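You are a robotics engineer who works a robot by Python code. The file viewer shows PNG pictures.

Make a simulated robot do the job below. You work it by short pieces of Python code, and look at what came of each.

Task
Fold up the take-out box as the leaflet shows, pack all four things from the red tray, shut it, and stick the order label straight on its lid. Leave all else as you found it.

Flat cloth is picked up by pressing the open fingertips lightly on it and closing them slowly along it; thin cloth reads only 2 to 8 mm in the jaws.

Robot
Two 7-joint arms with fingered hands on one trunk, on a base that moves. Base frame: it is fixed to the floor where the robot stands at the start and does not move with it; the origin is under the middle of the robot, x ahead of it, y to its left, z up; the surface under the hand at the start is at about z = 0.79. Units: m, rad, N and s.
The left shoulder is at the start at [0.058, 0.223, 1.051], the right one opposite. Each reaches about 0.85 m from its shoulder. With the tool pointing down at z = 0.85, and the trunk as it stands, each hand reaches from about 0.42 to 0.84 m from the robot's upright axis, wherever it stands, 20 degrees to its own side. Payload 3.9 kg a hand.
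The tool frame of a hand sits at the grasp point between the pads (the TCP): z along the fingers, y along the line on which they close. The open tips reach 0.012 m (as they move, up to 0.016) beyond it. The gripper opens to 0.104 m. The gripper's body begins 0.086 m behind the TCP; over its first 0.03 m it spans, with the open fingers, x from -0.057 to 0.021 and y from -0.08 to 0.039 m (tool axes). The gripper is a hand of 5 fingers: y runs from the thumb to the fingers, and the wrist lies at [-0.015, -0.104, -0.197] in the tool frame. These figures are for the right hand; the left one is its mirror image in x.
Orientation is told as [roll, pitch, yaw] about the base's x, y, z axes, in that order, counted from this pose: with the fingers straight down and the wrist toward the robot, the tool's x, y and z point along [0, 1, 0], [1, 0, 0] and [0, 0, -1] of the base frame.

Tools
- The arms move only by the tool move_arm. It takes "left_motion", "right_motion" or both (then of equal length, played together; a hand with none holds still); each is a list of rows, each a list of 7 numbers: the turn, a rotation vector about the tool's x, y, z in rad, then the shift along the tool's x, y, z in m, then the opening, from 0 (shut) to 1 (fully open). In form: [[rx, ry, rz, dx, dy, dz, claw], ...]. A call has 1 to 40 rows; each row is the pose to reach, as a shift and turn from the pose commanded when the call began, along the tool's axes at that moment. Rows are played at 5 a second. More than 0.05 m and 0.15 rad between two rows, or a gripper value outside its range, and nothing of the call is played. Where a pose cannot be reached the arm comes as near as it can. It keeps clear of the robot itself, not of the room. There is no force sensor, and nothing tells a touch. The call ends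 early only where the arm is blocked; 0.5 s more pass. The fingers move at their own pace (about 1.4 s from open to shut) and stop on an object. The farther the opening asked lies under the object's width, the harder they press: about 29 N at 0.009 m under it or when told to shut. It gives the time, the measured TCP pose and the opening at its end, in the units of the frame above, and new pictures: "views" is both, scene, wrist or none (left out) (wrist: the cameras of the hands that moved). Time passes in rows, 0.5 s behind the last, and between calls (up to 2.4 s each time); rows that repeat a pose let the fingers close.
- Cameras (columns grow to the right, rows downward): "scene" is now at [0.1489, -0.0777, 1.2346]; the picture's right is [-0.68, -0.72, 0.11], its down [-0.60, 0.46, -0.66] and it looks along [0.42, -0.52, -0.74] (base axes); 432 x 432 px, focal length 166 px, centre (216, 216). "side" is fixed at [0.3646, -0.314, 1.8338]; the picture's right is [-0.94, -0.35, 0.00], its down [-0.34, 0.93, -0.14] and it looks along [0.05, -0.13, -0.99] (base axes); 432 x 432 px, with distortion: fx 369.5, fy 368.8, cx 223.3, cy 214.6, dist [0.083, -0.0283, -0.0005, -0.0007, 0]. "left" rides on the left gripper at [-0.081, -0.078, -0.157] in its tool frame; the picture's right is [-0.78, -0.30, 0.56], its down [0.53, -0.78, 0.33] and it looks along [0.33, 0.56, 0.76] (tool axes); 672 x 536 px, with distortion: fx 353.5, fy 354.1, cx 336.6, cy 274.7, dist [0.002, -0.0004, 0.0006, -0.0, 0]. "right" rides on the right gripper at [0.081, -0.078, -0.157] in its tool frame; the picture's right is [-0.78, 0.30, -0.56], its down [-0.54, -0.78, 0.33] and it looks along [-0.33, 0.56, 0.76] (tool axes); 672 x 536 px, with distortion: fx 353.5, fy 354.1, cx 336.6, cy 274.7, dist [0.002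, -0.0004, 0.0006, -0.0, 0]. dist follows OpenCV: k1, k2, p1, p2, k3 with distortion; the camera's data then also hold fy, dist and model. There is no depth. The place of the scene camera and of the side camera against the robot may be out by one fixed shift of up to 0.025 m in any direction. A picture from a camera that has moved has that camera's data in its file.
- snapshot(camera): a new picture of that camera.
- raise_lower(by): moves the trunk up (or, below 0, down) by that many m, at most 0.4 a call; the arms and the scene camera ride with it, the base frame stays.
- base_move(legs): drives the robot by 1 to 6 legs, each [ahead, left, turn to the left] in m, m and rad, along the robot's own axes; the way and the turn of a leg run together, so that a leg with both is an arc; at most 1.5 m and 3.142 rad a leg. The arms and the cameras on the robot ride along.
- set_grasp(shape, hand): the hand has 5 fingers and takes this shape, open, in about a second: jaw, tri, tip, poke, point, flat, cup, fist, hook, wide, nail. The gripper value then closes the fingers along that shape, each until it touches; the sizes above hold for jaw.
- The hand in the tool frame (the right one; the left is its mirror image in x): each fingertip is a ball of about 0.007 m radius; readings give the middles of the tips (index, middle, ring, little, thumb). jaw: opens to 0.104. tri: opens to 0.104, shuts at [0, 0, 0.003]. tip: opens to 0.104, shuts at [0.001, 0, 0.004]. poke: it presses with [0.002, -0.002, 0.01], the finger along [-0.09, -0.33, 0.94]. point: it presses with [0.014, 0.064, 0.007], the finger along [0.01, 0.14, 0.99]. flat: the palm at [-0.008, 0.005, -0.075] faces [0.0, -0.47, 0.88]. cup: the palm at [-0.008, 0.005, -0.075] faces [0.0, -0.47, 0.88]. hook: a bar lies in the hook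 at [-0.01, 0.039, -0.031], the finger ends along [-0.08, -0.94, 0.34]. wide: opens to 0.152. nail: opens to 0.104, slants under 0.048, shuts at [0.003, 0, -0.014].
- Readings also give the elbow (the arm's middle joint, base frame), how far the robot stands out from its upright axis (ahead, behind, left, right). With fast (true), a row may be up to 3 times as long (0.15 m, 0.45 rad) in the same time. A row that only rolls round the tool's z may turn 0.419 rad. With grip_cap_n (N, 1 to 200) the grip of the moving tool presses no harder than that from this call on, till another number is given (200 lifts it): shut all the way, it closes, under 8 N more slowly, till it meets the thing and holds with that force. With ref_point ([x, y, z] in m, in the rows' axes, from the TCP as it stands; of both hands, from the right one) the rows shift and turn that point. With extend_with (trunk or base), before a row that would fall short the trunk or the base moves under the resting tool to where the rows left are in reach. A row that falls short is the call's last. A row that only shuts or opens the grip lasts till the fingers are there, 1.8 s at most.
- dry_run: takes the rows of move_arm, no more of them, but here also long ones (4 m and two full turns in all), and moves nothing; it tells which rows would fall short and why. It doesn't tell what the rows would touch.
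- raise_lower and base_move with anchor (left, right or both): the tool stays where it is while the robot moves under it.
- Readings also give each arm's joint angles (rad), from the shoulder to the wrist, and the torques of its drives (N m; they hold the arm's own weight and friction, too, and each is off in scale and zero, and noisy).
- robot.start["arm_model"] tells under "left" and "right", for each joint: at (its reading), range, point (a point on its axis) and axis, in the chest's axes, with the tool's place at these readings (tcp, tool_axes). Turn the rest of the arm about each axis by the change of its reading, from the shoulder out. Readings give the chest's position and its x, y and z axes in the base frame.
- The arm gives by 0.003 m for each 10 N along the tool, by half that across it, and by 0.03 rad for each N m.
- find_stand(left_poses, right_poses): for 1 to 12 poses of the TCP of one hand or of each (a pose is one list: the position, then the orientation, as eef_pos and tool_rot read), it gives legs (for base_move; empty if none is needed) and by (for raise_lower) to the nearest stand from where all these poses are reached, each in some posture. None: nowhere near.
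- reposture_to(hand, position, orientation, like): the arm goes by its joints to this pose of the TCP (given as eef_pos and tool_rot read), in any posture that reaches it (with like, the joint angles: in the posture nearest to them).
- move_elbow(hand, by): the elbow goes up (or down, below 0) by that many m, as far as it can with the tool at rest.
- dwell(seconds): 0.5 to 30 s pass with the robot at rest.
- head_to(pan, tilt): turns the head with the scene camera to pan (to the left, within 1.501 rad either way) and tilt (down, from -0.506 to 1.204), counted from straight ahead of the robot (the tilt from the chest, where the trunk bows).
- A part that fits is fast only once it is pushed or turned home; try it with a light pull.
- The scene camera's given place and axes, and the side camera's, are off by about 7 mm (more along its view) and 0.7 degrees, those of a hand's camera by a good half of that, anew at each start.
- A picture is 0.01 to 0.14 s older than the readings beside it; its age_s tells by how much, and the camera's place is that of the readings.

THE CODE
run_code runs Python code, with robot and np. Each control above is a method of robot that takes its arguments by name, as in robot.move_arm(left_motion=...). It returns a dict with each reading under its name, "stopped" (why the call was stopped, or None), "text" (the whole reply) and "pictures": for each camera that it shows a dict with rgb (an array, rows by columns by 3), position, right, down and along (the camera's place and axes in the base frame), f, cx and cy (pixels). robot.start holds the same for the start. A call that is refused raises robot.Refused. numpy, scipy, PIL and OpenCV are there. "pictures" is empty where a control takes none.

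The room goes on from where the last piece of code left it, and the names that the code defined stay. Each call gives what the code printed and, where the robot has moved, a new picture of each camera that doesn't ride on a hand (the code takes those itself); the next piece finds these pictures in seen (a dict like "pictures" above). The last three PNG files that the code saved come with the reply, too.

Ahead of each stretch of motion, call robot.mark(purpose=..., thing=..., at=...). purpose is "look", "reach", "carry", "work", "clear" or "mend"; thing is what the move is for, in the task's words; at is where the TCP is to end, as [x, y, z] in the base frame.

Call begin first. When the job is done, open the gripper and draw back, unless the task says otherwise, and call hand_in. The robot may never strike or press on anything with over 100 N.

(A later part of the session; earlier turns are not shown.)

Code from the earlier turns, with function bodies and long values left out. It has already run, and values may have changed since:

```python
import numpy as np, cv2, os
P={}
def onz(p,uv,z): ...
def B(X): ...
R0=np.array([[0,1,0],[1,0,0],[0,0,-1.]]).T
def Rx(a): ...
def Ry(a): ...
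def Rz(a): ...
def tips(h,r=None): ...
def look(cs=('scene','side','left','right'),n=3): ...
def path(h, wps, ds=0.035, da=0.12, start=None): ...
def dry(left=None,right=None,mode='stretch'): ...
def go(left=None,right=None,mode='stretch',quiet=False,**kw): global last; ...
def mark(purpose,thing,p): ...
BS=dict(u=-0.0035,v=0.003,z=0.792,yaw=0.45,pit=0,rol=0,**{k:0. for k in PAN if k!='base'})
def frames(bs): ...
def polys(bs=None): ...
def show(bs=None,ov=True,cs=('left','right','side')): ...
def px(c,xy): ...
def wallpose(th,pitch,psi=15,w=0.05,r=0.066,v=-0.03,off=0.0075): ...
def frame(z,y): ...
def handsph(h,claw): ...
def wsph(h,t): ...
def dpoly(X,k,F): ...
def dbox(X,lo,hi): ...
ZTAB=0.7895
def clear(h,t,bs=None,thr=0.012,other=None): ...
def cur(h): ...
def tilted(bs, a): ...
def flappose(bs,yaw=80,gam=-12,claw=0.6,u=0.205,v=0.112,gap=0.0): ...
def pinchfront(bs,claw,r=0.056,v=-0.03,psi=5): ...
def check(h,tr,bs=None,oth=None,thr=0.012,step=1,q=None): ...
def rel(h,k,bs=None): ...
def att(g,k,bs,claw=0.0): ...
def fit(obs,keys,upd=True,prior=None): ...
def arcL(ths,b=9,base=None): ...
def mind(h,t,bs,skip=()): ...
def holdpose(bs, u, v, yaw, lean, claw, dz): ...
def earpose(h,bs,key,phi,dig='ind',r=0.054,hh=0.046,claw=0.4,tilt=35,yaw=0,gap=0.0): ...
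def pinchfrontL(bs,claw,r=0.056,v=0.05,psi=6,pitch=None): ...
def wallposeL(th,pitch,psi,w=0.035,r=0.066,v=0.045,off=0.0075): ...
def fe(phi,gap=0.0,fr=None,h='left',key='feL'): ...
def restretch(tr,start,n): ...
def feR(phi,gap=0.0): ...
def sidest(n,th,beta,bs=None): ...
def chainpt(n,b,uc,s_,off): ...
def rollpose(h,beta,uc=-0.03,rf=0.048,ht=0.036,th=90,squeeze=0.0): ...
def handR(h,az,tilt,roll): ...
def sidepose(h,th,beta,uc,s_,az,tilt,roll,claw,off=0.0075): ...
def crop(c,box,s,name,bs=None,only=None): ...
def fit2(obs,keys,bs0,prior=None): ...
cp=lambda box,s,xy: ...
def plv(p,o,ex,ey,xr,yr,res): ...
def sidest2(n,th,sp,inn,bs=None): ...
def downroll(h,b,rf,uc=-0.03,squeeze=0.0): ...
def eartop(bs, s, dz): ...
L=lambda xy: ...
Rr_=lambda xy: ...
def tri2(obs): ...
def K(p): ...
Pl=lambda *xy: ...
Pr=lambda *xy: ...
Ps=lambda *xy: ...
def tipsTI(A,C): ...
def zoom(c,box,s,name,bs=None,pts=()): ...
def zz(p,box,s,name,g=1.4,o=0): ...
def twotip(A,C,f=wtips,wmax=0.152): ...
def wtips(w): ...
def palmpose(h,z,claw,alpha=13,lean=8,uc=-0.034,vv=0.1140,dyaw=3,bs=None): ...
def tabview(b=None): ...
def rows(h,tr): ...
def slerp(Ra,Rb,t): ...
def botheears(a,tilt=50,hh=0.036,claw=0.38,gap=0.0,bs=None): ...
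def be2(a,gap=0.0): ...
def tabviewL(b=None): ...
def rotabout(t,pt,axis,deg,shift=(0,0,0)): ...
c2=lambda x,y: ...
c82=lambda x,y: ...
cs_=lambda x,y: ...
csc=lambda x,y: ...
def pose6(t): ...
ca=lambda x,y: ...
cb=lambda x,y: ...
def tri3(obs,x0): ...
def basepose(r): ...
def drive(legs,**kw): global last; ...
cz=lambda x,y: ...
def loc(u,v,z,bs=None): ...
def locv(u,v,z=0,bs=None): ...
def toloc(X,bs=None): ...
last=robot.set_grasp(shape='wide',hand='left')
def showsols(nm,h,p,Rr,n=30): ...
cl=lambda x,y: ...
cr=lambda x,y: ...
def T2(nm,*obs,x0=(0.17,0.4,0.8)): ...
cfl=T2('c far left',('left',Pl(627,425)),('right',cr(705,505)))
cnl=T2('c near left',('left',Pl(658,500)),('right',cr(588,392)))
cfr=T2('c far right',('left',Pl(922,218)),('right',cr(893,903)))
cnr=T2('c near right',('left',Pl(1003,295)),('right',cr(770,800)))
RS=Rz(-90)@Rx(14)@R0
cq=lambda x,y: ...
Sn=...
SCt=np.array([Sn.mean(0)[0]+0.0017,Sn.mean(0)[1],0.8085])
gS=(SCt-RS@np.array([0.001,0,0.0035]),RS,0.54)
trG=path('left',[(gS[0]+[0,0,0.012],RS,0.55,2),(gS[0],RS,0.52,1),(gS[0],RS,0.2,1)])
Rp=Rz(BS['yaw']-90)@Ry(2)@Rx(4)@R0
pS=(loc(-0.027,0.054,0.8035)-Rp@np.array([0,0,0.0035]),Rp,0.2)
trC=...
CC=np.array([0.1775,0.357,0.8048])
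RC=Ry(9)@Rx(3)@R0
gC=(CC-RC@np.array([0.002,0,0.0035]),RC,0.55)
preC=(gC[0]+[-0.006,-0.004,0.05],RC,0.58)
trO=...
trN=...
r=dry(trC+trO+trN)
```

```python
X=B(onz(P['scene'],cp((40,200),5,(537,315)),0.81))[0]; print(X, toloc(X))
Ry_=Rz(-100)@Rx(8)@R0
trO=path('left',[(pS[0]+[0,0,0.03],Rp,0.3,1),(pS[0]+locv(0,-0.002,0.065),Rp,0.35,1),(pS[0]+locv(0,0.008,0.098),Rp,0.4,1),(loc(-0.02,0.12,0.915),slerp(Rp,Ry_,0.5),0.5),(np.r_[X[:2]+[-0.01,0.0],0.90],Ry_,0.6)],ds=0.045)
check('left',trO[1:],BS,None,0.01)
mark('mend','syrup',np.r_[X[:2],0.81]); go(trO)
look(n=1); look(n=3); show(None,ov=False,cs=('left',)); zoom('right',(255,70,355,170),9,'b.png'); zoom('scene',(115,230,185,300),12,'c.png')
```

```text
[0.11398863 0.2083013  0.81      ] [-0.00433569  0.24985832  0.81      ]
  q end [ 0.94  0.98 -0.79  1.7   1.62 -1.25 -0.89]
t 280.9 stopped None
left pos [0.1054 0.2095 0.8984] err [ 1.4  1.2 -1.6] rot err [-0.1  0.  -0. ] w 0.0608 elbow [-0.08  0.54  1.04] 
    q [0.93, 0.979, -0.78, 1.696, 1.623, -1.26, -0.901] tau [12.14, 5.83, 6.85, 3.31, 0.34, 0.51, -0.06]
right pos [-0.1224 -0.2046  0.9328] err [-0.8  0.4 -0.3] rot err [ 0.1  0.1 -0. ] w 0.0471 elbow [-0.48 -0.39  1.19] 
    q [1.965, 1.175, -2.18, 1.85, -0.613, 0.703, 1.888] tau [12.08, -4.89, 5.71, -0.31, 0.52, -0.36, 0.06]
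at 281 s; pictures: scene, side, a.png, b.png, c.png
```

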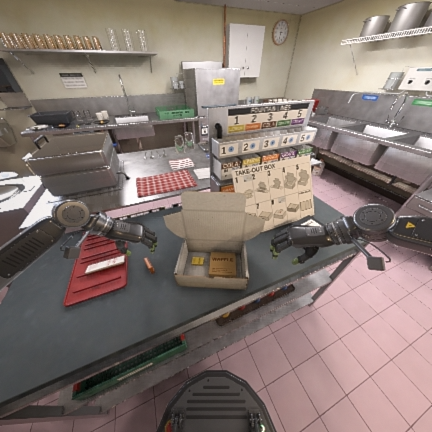

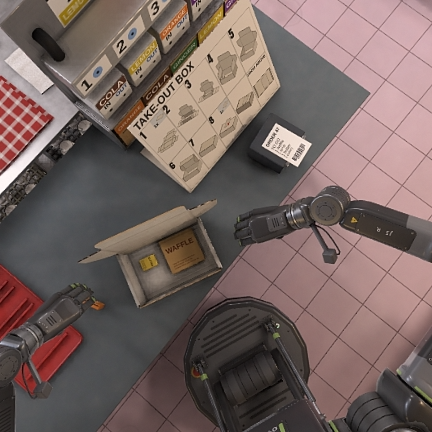

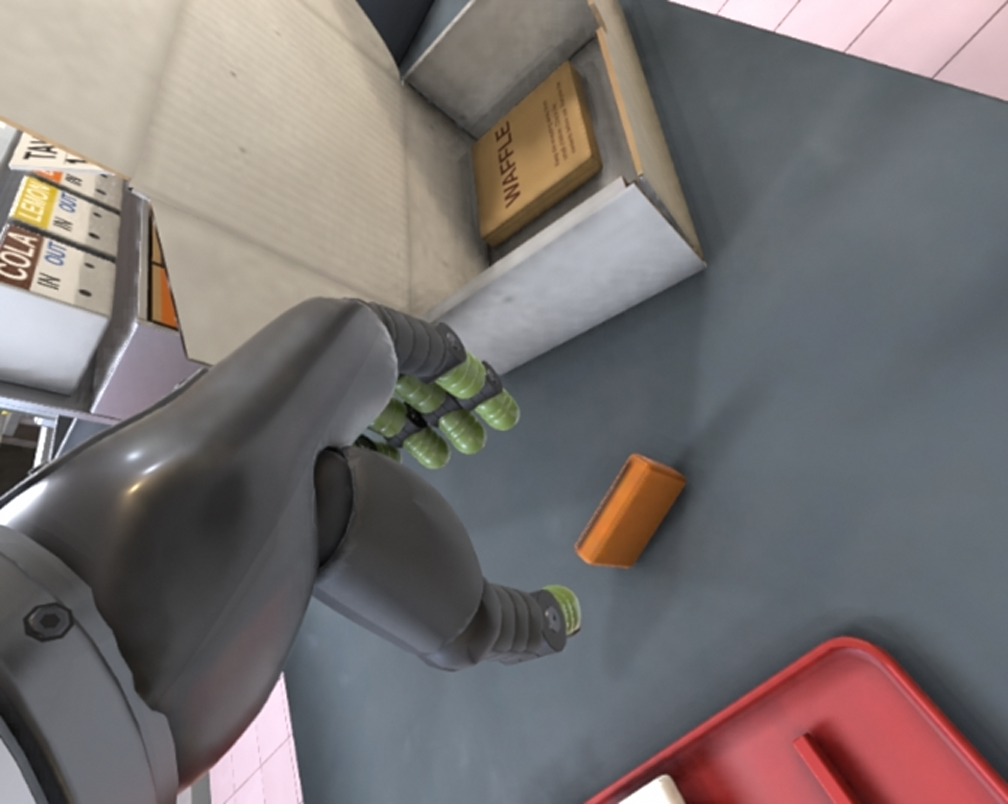

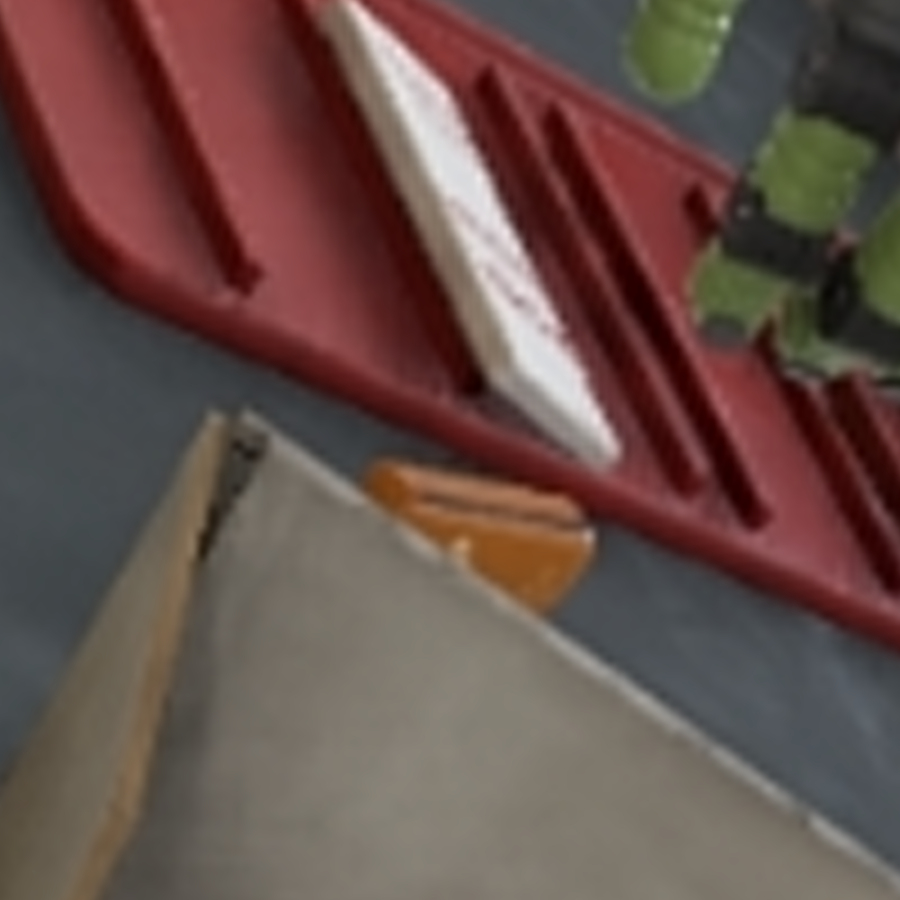

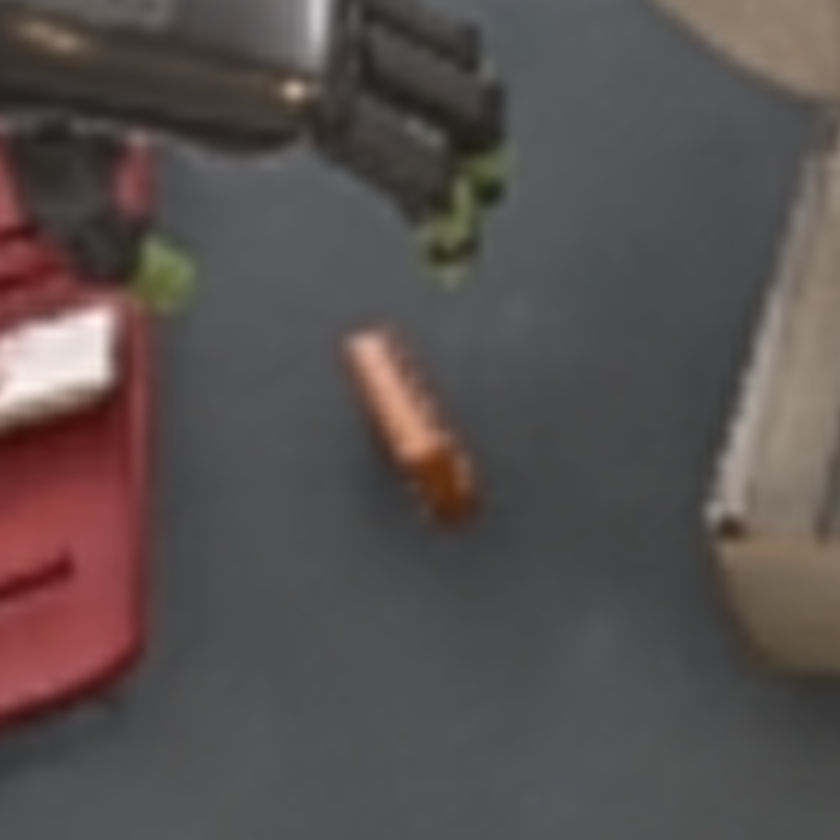

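```python
zoom('left',(370,290,470,390),10,'a.png')
for xy in ((686,480),(630,568)): print('bottom',np.round(B(onz(P['left'],Pl(*xy),ZTAB+0.001))[0],4))
cr=lambda x,y:cp((255,70),9,(x,y)); cs2=lambda x,y:cp((115,230),12,(x,y))
a_=T2('near top right',('left',Pl(632,455)),('right',cr(400,495)),('scene',cs2(447,440)),x0=(0.1,0.2,0.82))
b_=T2('far top right',('left',Pl(575,547)),('right',cr(597,532)),('scene',cs2(388,328)),x0=(0.1,0.2,0.82))
a2=T2('near top left',('left',Pl(648,466)),('right',cr(372,462)),('scene',cs2(408,460)),x0=(0.1,0.2,0.82))
b2_=T2('far top left',('left',Pl(591,563)),('right',cr(562,492)),('scene',cs2(345,340)),x0=(0.1,0.2,0.82))
```

```text
bottom [0.0762 0.1993 0.7905]
bottom [0.127  0.2142 0.7905]
near top right [0.0785 0.1907 0.831 ] [ 0.4 -0.1  0.7  0.2 -0.2 -0.7]
far top right [0.1272 0.2047 0.8315] [-0.2 -0.  -0.8  0.1 -0.5 -0.7]
near top left [0.0762 0.1995 0.8301] [ 0.5 -0.   0.6  0.   0.6 -0.9]
far top left [0.1245 0.2154 0.831 ] [-0.1  0.  -0.2 -0.1  0.2 -0.2]
at 281 s; pictures: a.png
```

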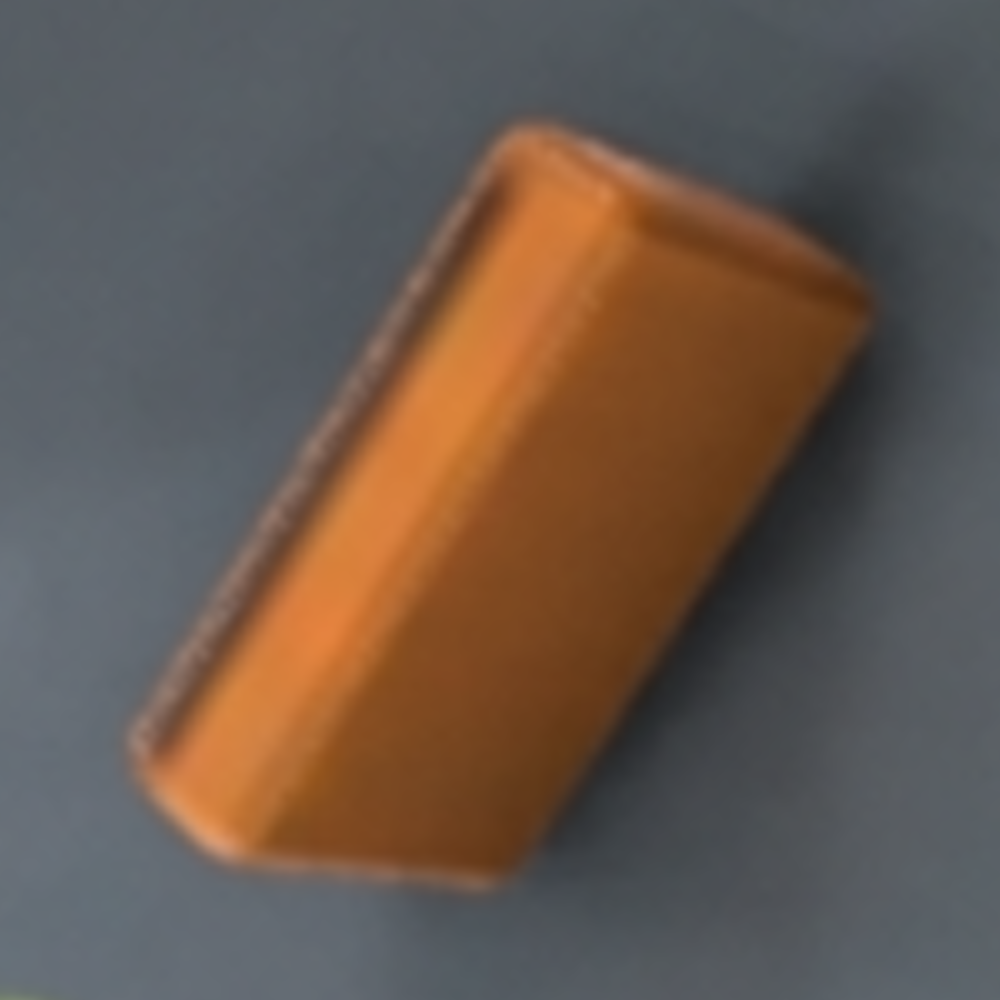

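```python
SCt=np.array([0.1016,0.2028,0.8135]); RS=Rz(-73)@Rx(3)@R0
gS=(SCt-RS@np.array([0.003,0,0.0035]),RS,0.36)
trG=path('left',[(gS[0]+[0,0,0.035],RS,0.42,4),(gS[0]+[0,0,0.01],RS,0.36,1),(gS[0],RS,0.3,1),(gS[0],RS,0.0,1)])
check('left',trG,BS,None,0.012)
mark('mend','syrup',gS[0])
go(trG,grip_cap_n=14)
print(np.round(tips('left'),4)); print(last['left_fingertips'])
look(('left',),n=1); look(('left','right'),n=2); zoom('left',(200,200,480,460),3.5,'a.png')
```

```text
q end [ 0.74  0.98 -0.83  1.78  1.27 -0.98 -0.34]
t 284.2 stopped None
left pos [0.0983 0.203  0.8173] err [-0.3  1.2  0.5] rot err [-0.1 -0.1  0. ] w 0.0097 elbow [-0.11  0.55  1.01] 
    q [0.757, 0.993, -0.859, 1.777, 1.29, -0.962, -0.34] tau [11.37, 6.34, 6.27, 3.6, -0.06, 0.51, -0.13]
right pos [-0.1225 -0.2049  0.9329] err [-0.9  0.1 -0.2] rot err [ 0.2  0.  -0. ] w 0.0471 elbow [-0.48 -0.39  1.19] 
    q [1.965, 1.175, -2.18, 1.85, -0.613, 0.703, 1.888] tau [11.62, -4.55, 6.05, -0.32, 0.64, -0.37, 0.03]
[[0.0949 0.1922 0.813 ]
 [0.1109 0.1984 0.814 ]
 [0.1273 0.2039 0.8191]
 [0.141  0.2096 0.832 ]
 [0.0933 0.2196 0.8143]]
[[-0.0066, 0.0094, 0.004], [0.0105, 0.0081, 0.0039], [0.0281, 0.0077, -0.0003], [0.0435, 0.0063, -0.0124], [-0.0001, -0.0173, 0.003]]
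at 284 s; pictures: scene, side, a.png
```

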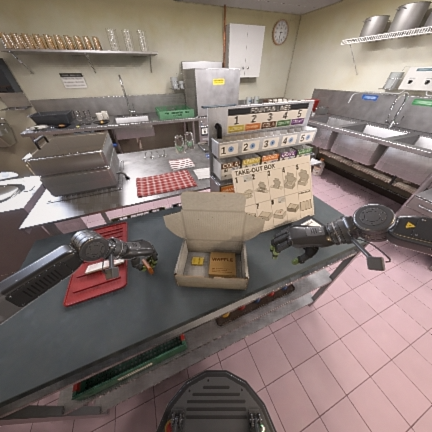

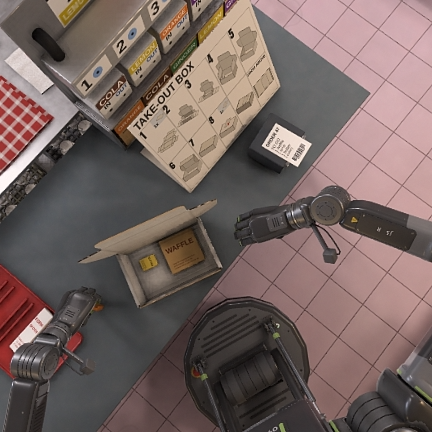

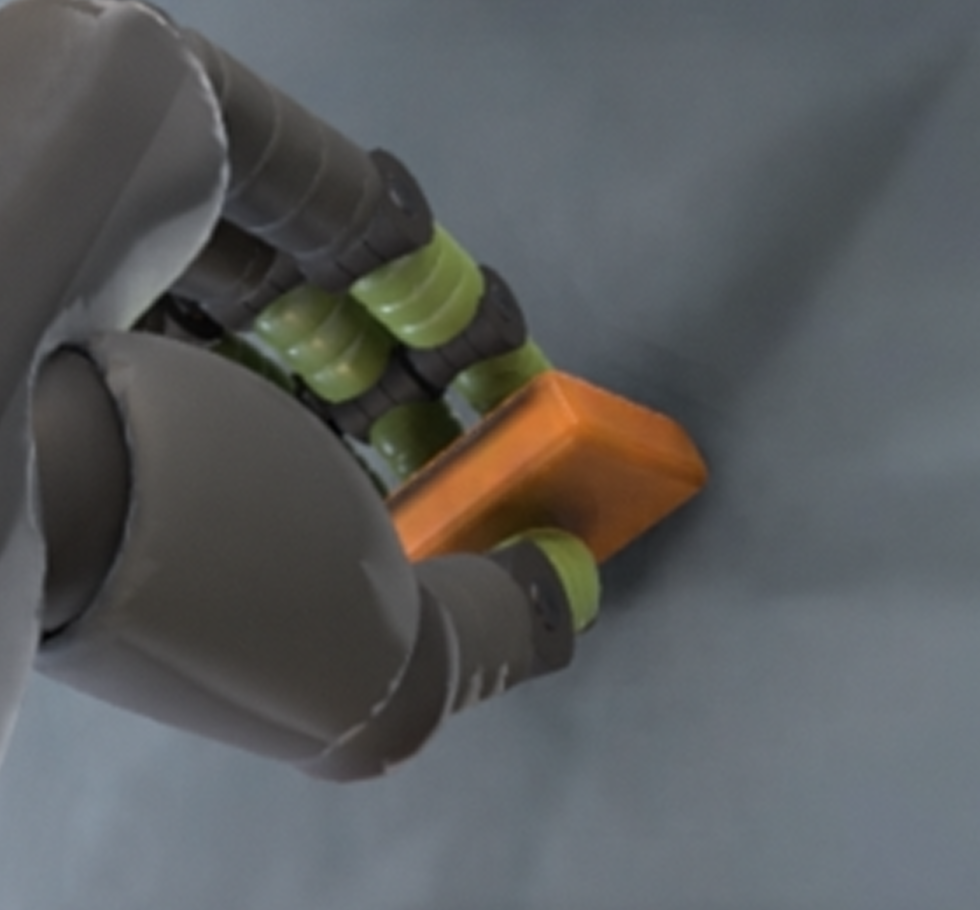

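```python
Rp=Rz(BS['yaw']-90)@Rx(3)@R0
pS=(np.r_[(loc(-0.026,0.054,0.8)-Rp@np.array([0.003,-0.004,0.0035]))[:2],0.8202],Rp,0.0)
trC=path('left',[(gS[0]+[0,0,0.02],RS,0.0,1),(gS[0]+[-0.008,-0.015,0.075],slerp(RS,Rp,0.2),0.0),(loc(-0.025,0.15,0.925),slerp(RS,Rp,0.65),0.0),(pS[0]+locv(0,0.025,0.108),Rp,0.0),(pS[0]+locv(0,0.002,0.08),Rp,0.0),(pS[0]+locv(0,0,0.04),Rp,0.0,1),(pS[0]+[0,0,0.012],Rp,0.0,1),(pS[0]+[0,0,0.003],Rp,0.0,1),(*pS,1)],ds=0.04,da=0.14)
check('left',[(t[0],t[1],0.2) for t in trC[2:]],BS,cur('right'),0.012)
mark('carry','syrup',pS[0]); go(trC); print(np.round(toloc(tips('left')),4))
look(('left',),n=1); look(('left','right'),n=2); zoom('left',(200,200,560,500),3,'a.png')
```

```text
q end [ 0.96  0.55 -1.03  1.61  1.44 -1.23 -0.83]
t 287.2 stopped None
left pos [0.0046 0.0386 0.8199] err [-0.1 -0.5 -0.3] rot err [ 0.  -0.1 -0.1] w 0.0068 elbow [-0.06  0.41  0.98] 
    q [0.944, 0.553, -1.012, 1.623, 1.435, -1.237, -0.834] tau [14.39, 1.31, 5.96, 4.47, 0.19, 0.55, -0.14]
right pos [-0.1208 -0.2049  0.9331] err [0.8 0.1 0. ] rot err [ 0.2  0.  -0. ] w 0.0471 elbow [-0.48 -0.39  1.19] 
    q [1.965, 1.175, -2.18, 1.85, -0.613, 0.703, 1.888] tau [11.23, -4.77, 5.98, -0.47, 0.66, -0.38, 0.0]
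[[-0.0355  0.0403  0.8161]
 [-0.0184  0.0411  0.8158]
 [-0.0023  0.0424  0.821 ]
 [ 0.0134  0.044   0.8342]
 [-0.0296  0.064   0.8181]]
at 287 s; pictures: scene, side, a.png
```

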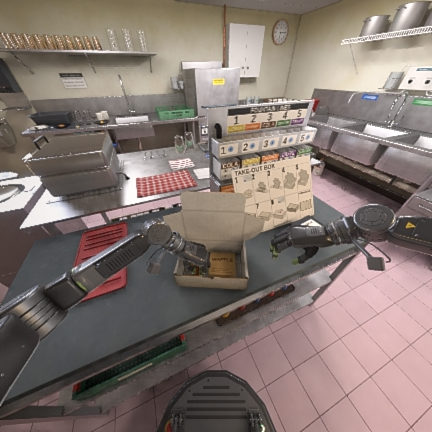

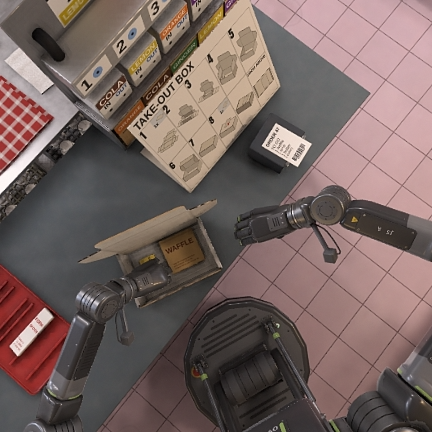

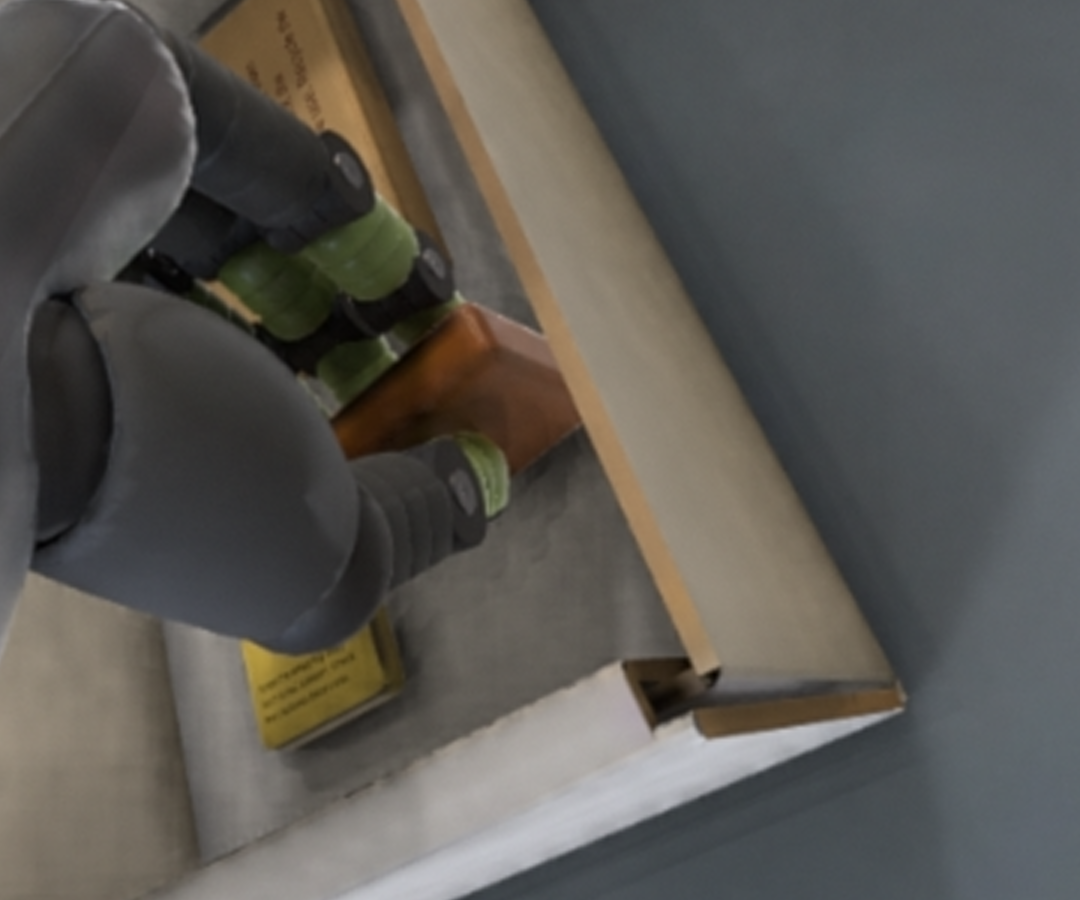

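```python
CC=np.array([0.1775,0.357,0.8045]); RC=Ry(7.5)@Rx(0)@R0
gC=(CC-RC@np.array([0.002,0,0.0035]),RC,0.55); preC=(gC[0]+[-0.006,-0.004,0.045],RC,0.58)
trO=[(pS[0],Rp,0.3)]+path('left',[(pS[0]+[0,0,0.02],Rp,0.34,1),(pS[0]+locv(0,-0.002,0.052),Rp,0.36,1),(pS[0]+locv(0,0.008,0.085),slerp(Rp,RC,0.04),0.42,1)],start=(pS[0],Rp,0.3))
trN=path('left',[(loc(-0.03,0.15,0.915),slerp(Rp,RC,0.3),0.52),(np.array([0.125,0.28,0.895]),slerp(Rp,RC,0.75),0.58),preC],start=trO[-1],ds=0.045,da=0.14)
check('left',trO[2:]+trN,BS,cur('right'),0.010)
mark('clear','syrup',trO[-1][0]); go(trO,quiet=True)
mark('reach','cutlery pack',gC[0]); go(trN)
look(n=1); look(n=3); zoom('left',(200,150,672,536),2.2,'a.png',None,pts=[cfl,cfr,cnl,cnr]); zoom('side',(105,205,235,315),8,'c.png'); zoom('right',(255,30,355,130),10,'b.png',None,pts=list(tips('left'))+[cfr,cnr])
```

```text
16 [0.172 0.351 0.853]  tray:midT 7,indT 8
  q end [ 0.78  1.13 -0.77  1.75  0.86 -1.3   0.89]
t 292.9 stopped None
left pos [0.171  0.3518 0.8541] err [-1.   0.8  1.1] rot err [-0.1  0.3 -0. ] w 0.0589 elbow [-0.12  0.58  1.05] 
    q [0.796, 1.145, -0.789, 1.745, 0.876, -1.286, 0.894] tau [10.39, 8.54, 6.51, 2.95, -0.73, 0.39, -0.09]
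right pos [-0.1198 -0.2048  0.9327] err [ 1.9  0.1 -0.4] rot err [ 0.2  0.  -0. ] w 0.0471 elbow [-0.48 -0.39  1.19] 
    q [1.963, 1.175, -2.18, 1.85, -0.613, 0.702, 1.887] tau [11.6, -4.72, 6.06, -0.36, 0.63, -0.36, 0.03]
at 293 s; pictures: scene, side, a.png, c.png, b.png
```

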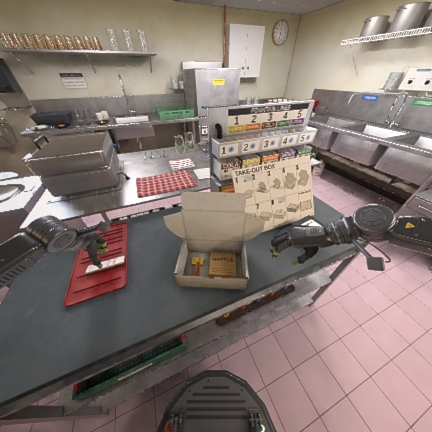

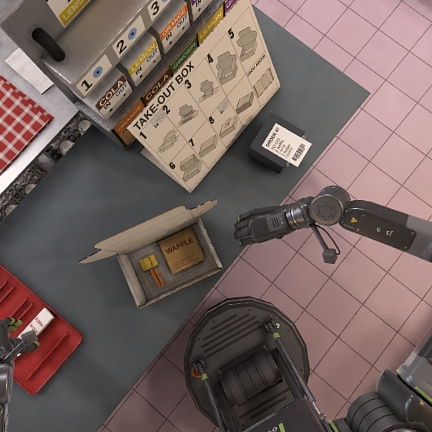

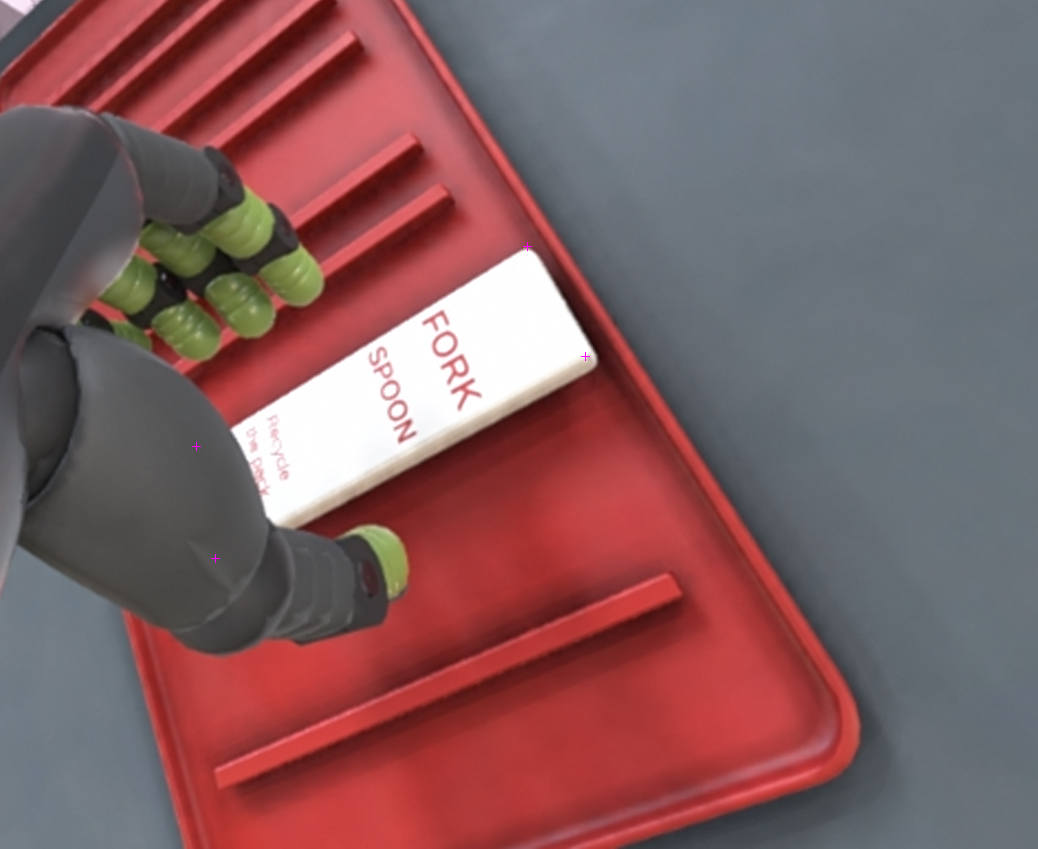

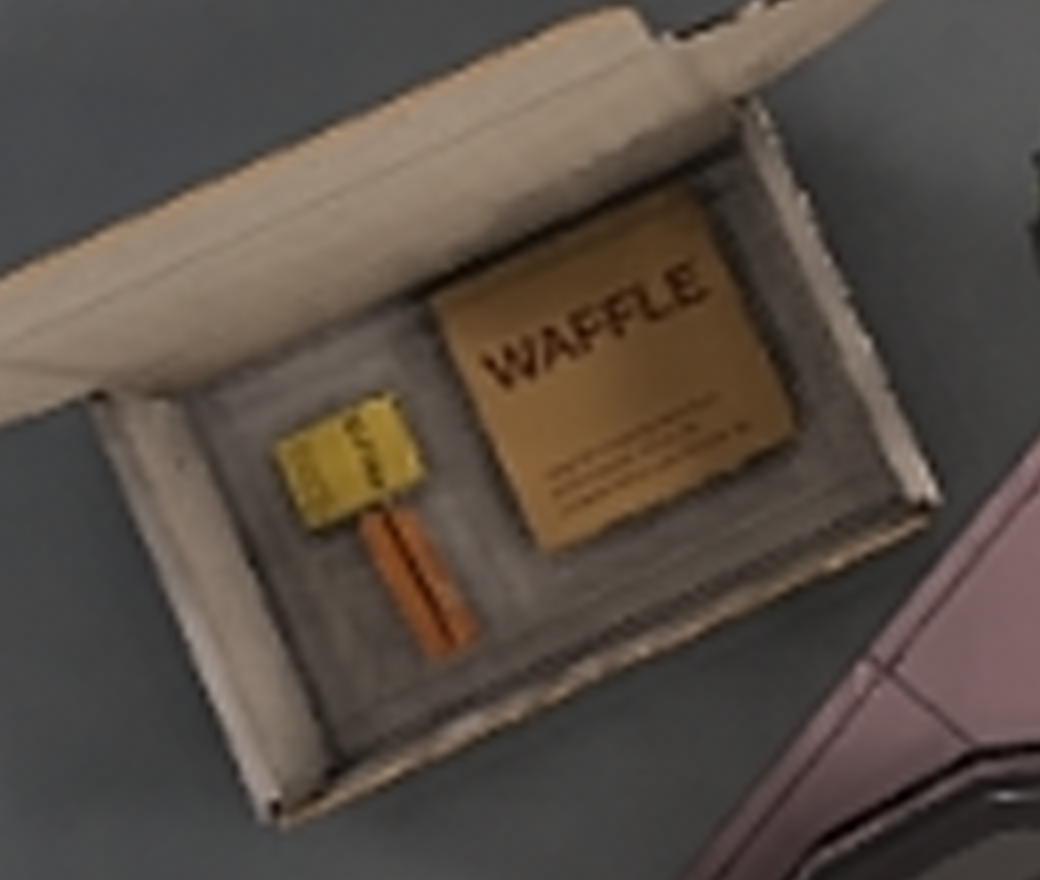

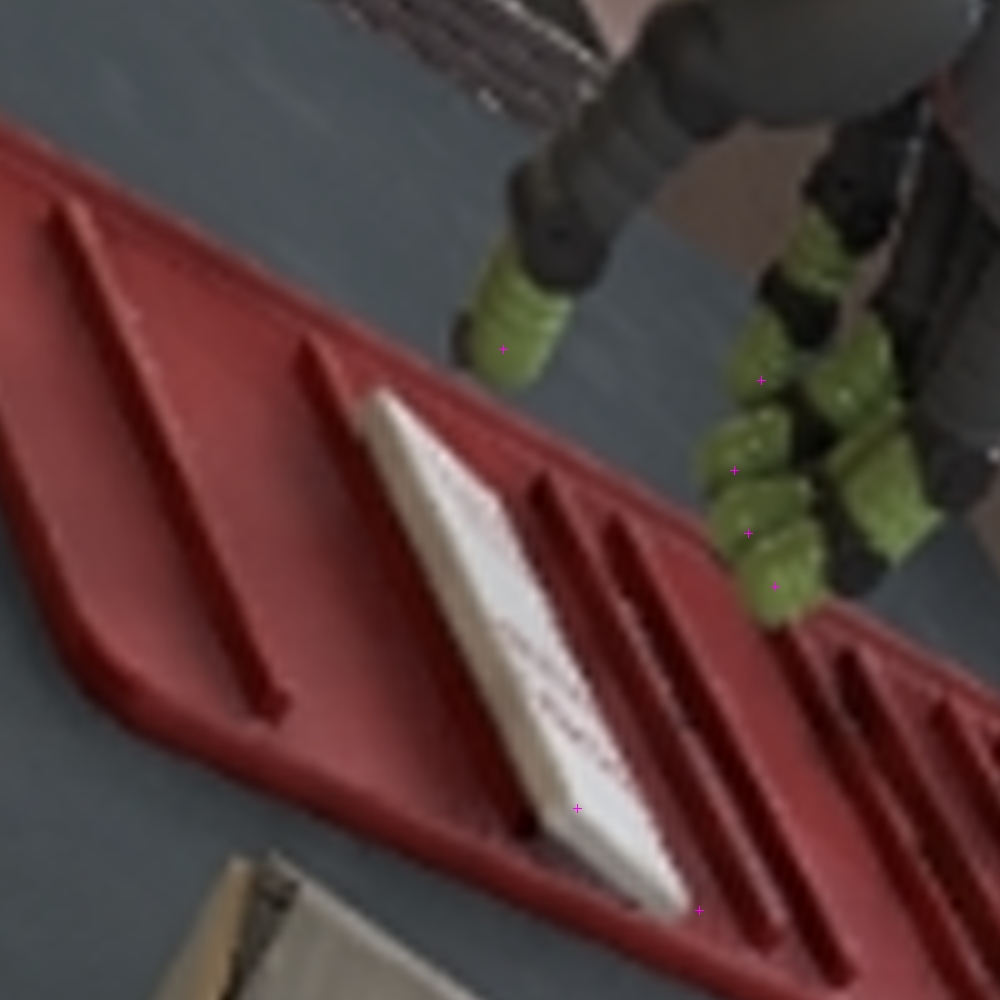

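```python
CC=np.array([0.177,0.357,0.8036]); RC=Ry(7.5)@R0
gC=(CC-RC@np.array([0.002,0,0.0035]),RC,0.5)
trG=path('left',[(gC[0]+[0,0,0.014],RC,0.54,2),(gC[0]+[0,0,0.003],RC,0.5,1),(gC[0],RC,0.48,1),(gC[0],RC,0.15,1)])
mark('reach','cutlery pack',gC[0])
go(trG,grip_cap_n=7)
print(np.round(tips('left'),4)); print(last['left_fingertips'])
look(('left',),n=1); look(('left','right'),n=3); zoom('left',(230,200,510,460),3.5,'a.png'); zoom('right',(275,60,345,130),14,'b.png')
```

```text
t 295.2 stopped None
left pos [0.1783 0.3563 0.8092] err [0.9 1.3 2.1] rot err [-0.1 -0.2 -0.1] w 0.0365 elbow [-0.12  0.58  1.04] 
    q [0.728, 1.108, -0.812, 1.67, 0.813, -1.178, 0.894] tau [9.23, 7.78, 5.41, 2.63, -0.57, 0.22, -0.08]
right pos [-0.1224 -0.2045  0.932 ] err [-0.7  0.5 -1.1] rot err [ 0.2  0.  -0. ] w 0.0471 elbow [-0.48 -0.39  1.19] 
    q [1.963, 1.173, -2.18, 1.85, -0.613, 0.702, 1.887] tau [12.04, -4.17, 6.15, -0.28, 0.62, -0.36, 0.03]
[[0.2024 0.3504 0.8025]
 [0.2022 0.367  0.8018]
 [0.2015 0.3823 0.8059]
 [0.2016 0.3994 0.819 ]
 [0.1523 0.3558 0.8094]]
[[-0.0058, 0.0248, 0.0036], [0.0108, 0.0246, 0.0043], [0.0261, 0.0234, 0.0003], [0.0432, 0.0218, -0.0127], [-0.0005, -0.0258, 0.0031]]
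at 295 s; pictures: scene, side, a.png, b.png
```

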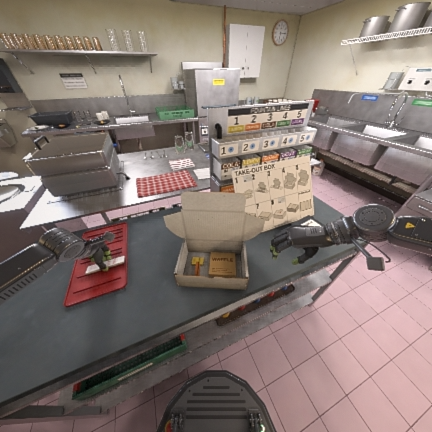

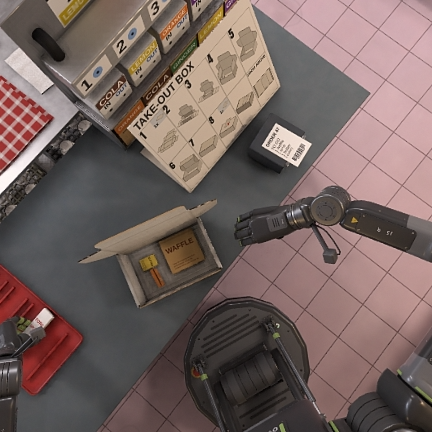

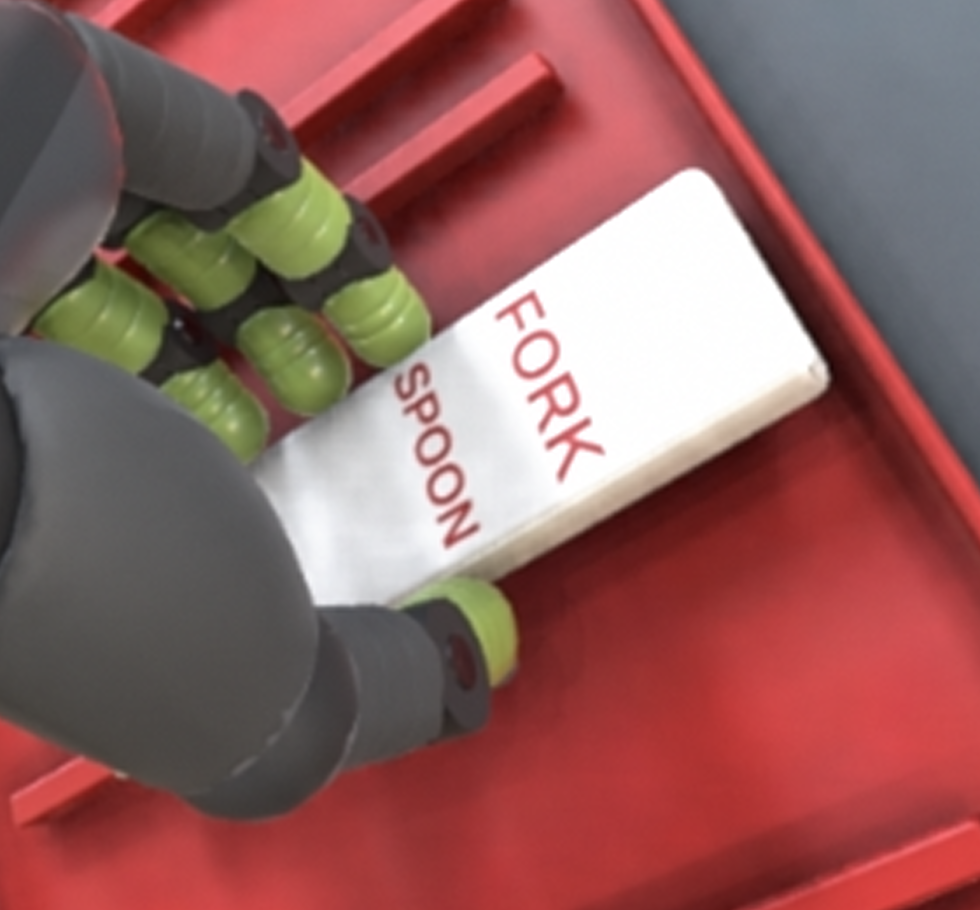

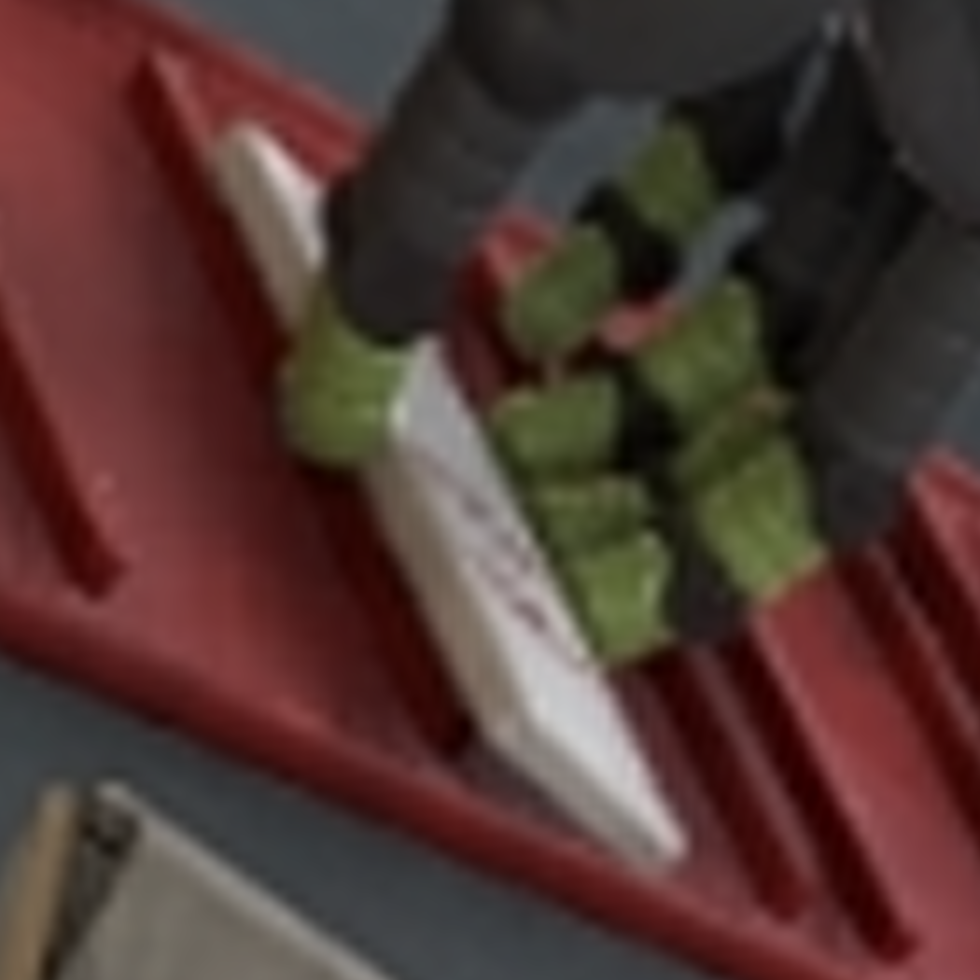

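```python
print('rib2',np.round(B(onz(P['right'],cp((275,60),14,(140,55)),0.800))[0],4), np.round(B(onz(P['LT'],Pl(650,497),0.800))[0],4), np.round(B(onz(P['LT'],Pl(655,503),0.800))[0],4))
p,Rr,c=cur('left'); p=p+[0,0,0.0015]; piv=np.array([0.1778,0.357,0.803])
tr=[rotabout((p,Rr,c),piv,[0,1,0],-a,sh) for a,sh in ((5,(-0.003,0,0.001)),(10,(-0.007,0,0.0018)),(11.5,(-0.0083,0,0.0018)))]
mark('reach','cutlery pack',tr[-1][0])
go(tr)
print(np.round(tips('left'),4))
look(('left',),n=1); look(('left','right'),n=3); zoom('left',(230,200,510,460),3.5,'a.png'); zoom('right',(275,60,345,130),14,'b.png')
```

```text
rib2 [0.1567 0.4518 0.8   ] [0.1662 0.4306 0.8   ] [0.1628 0.4298 0.8   ]
t 296.1 stopped None
left pos [0.1678 0.3555 0.8109] err [-0.3  0.5  0.7] rot err [ 0.1  0.1 -0.1] w 0.0365 elbow [-0.14  0.6   1.05] 
    q [0.592, 1.192, -0.803, 1.848, 0.555, -1.063, 1.129] tau [8.08, 9.24, 5.94, 3.26, -0.59, 0.15, -0.09]
right pos [-0.1223 -0.2044  0.932 ] err [-0.6  0.5 -1.1] rot err [ 0.2  0.  -0. ] w 0.0471 elbow [-0.48 -0.39  1.19] 
    q [1.963, 1.173, -2.18, 1.848, -0.613, 0.703, 1.887] tau [11.85, -4.16, 6.06, -0.11, 0.58, -0.42, 0.06]
[[0.1927 0.3496 0.809 ]
 [0.1943 0.3664 0.8092]
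 [0.192  0.3832 0.8116]
 [0.1888 0.3986 0.8251]
 [0.1433 0.3549 0.8062]]
at 296 s; pictures: scene, side, a.png, b.png
```

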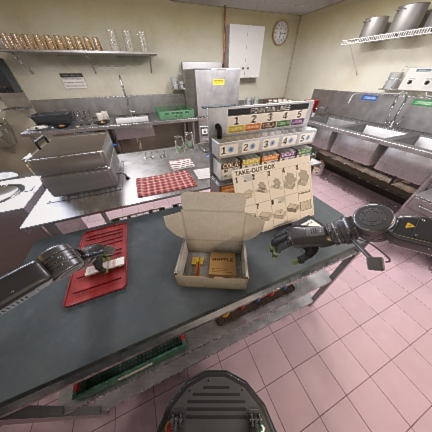

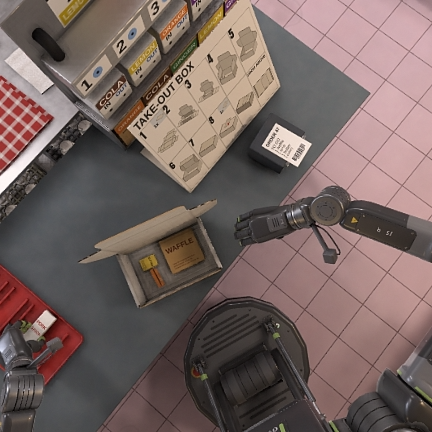

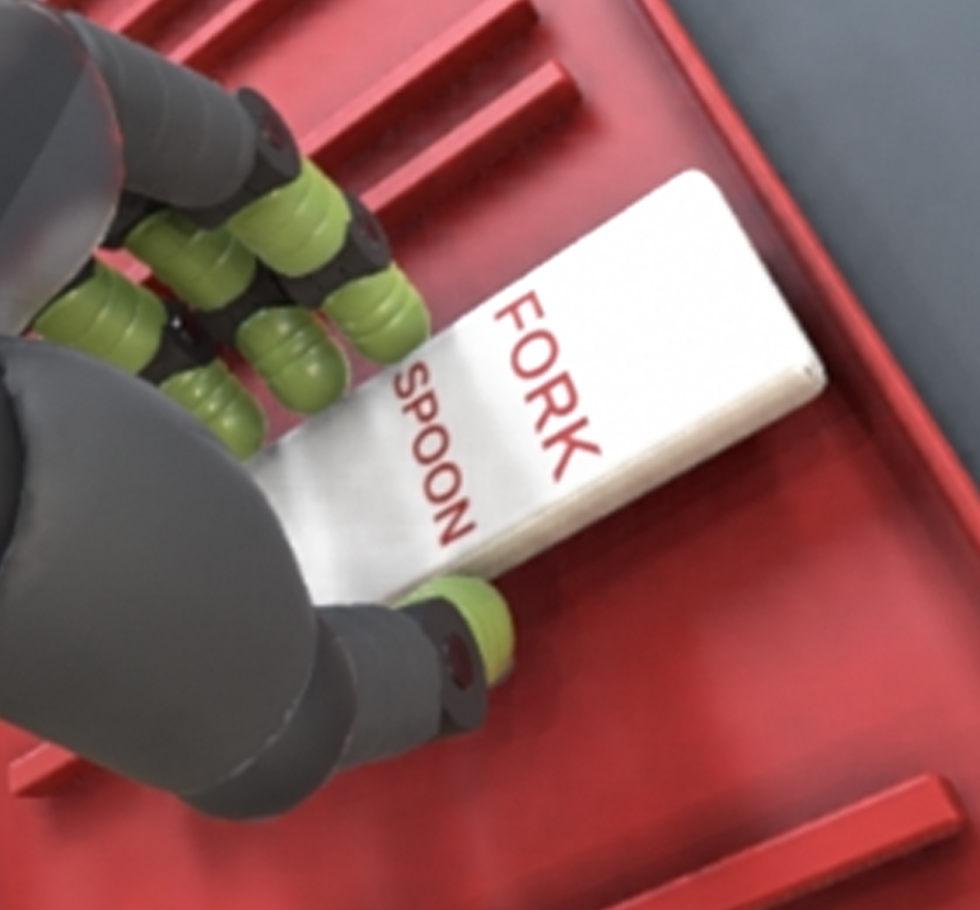

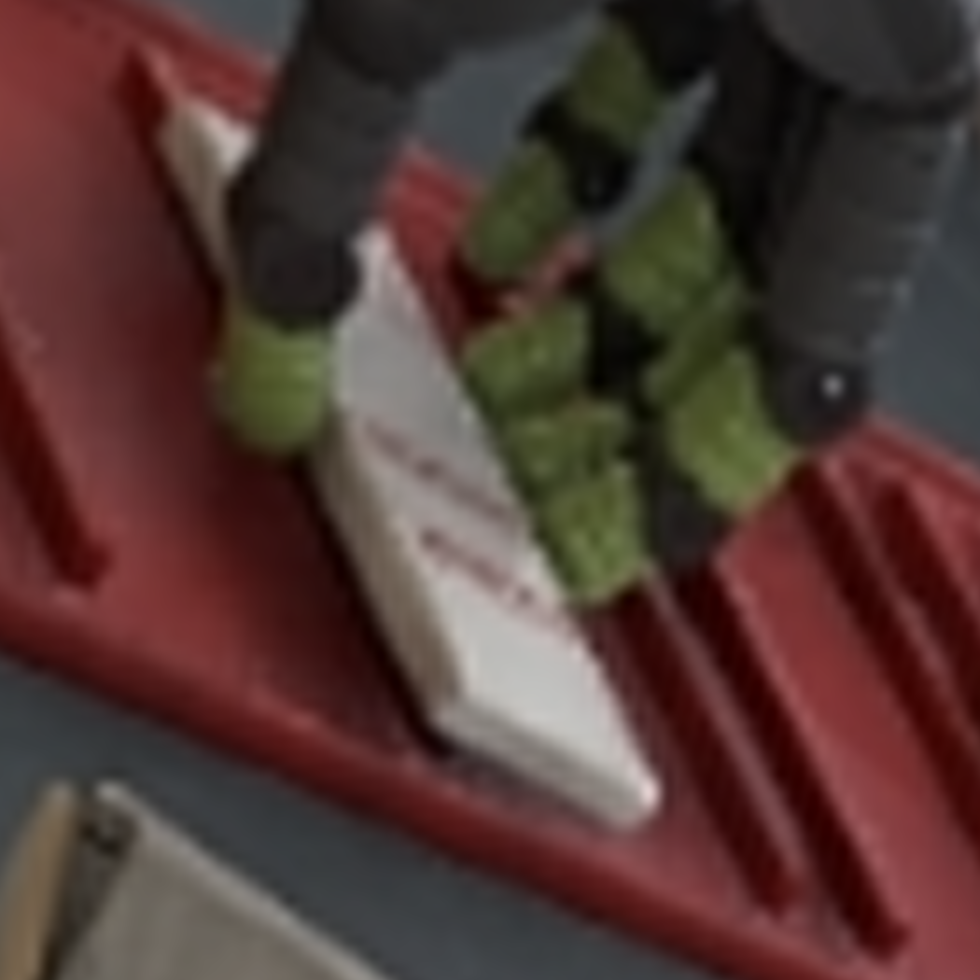

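```python
P_c=dict(P)
p,Rr,c=cur('left')
mark('carry','cutlery pack',loc(0.01,-0.02,0.82))
go([(p+[0,0,0.006],Rr,c),(p+[0,-0.001,0.014],Rr,c),(p+[-0.001,-0.004,0.022],Rr,c)])
print(last['left_fingertips'])
look(('left',),n=1); look(('left',),n=3); zoom('left',(230,200,510,460),3.5,'a.png')
```

```text
t 297.8 stopped None
left pos [0.1675 0.3525 0.8311] err [ 0.5  1.5 -1.1] rot err [-0.2  0.2 -0.2] w 0.0365 elbow [-0.14  0.6   1.05] 
    q [0.623, 1.203, -0.784, 1.883, 0.593, -1.115, 1.114] tau [10.03, 8.82, 6.56, 2.71, -0.98, 0.19, -0.16]
right pos [-0.1221 -0.2044  0.932 ] err [-0.4  0.6 -1.1] rot err [ 0.2  0.  -0. ] w 0.0471 elbow [-0.48 -0.39  1.19] 
    q [1.963, 1.173, -2.18, 1.85, -0.613, 0.703, 1.887] tau [11.74, -4.27, 5.96, -0.35, 0.66, -0.37, 0.03]
[[-0.0058, 0.0248, 0.0036], [0.011, 0.0263, 0.0035], [0.0274, 0.0238, 0.0005], [0.0432, 0.0218, -0.0127], [-0.0007, -0.0247, 0.003]]
at 298 s; pictures: scene, side, a.png
```

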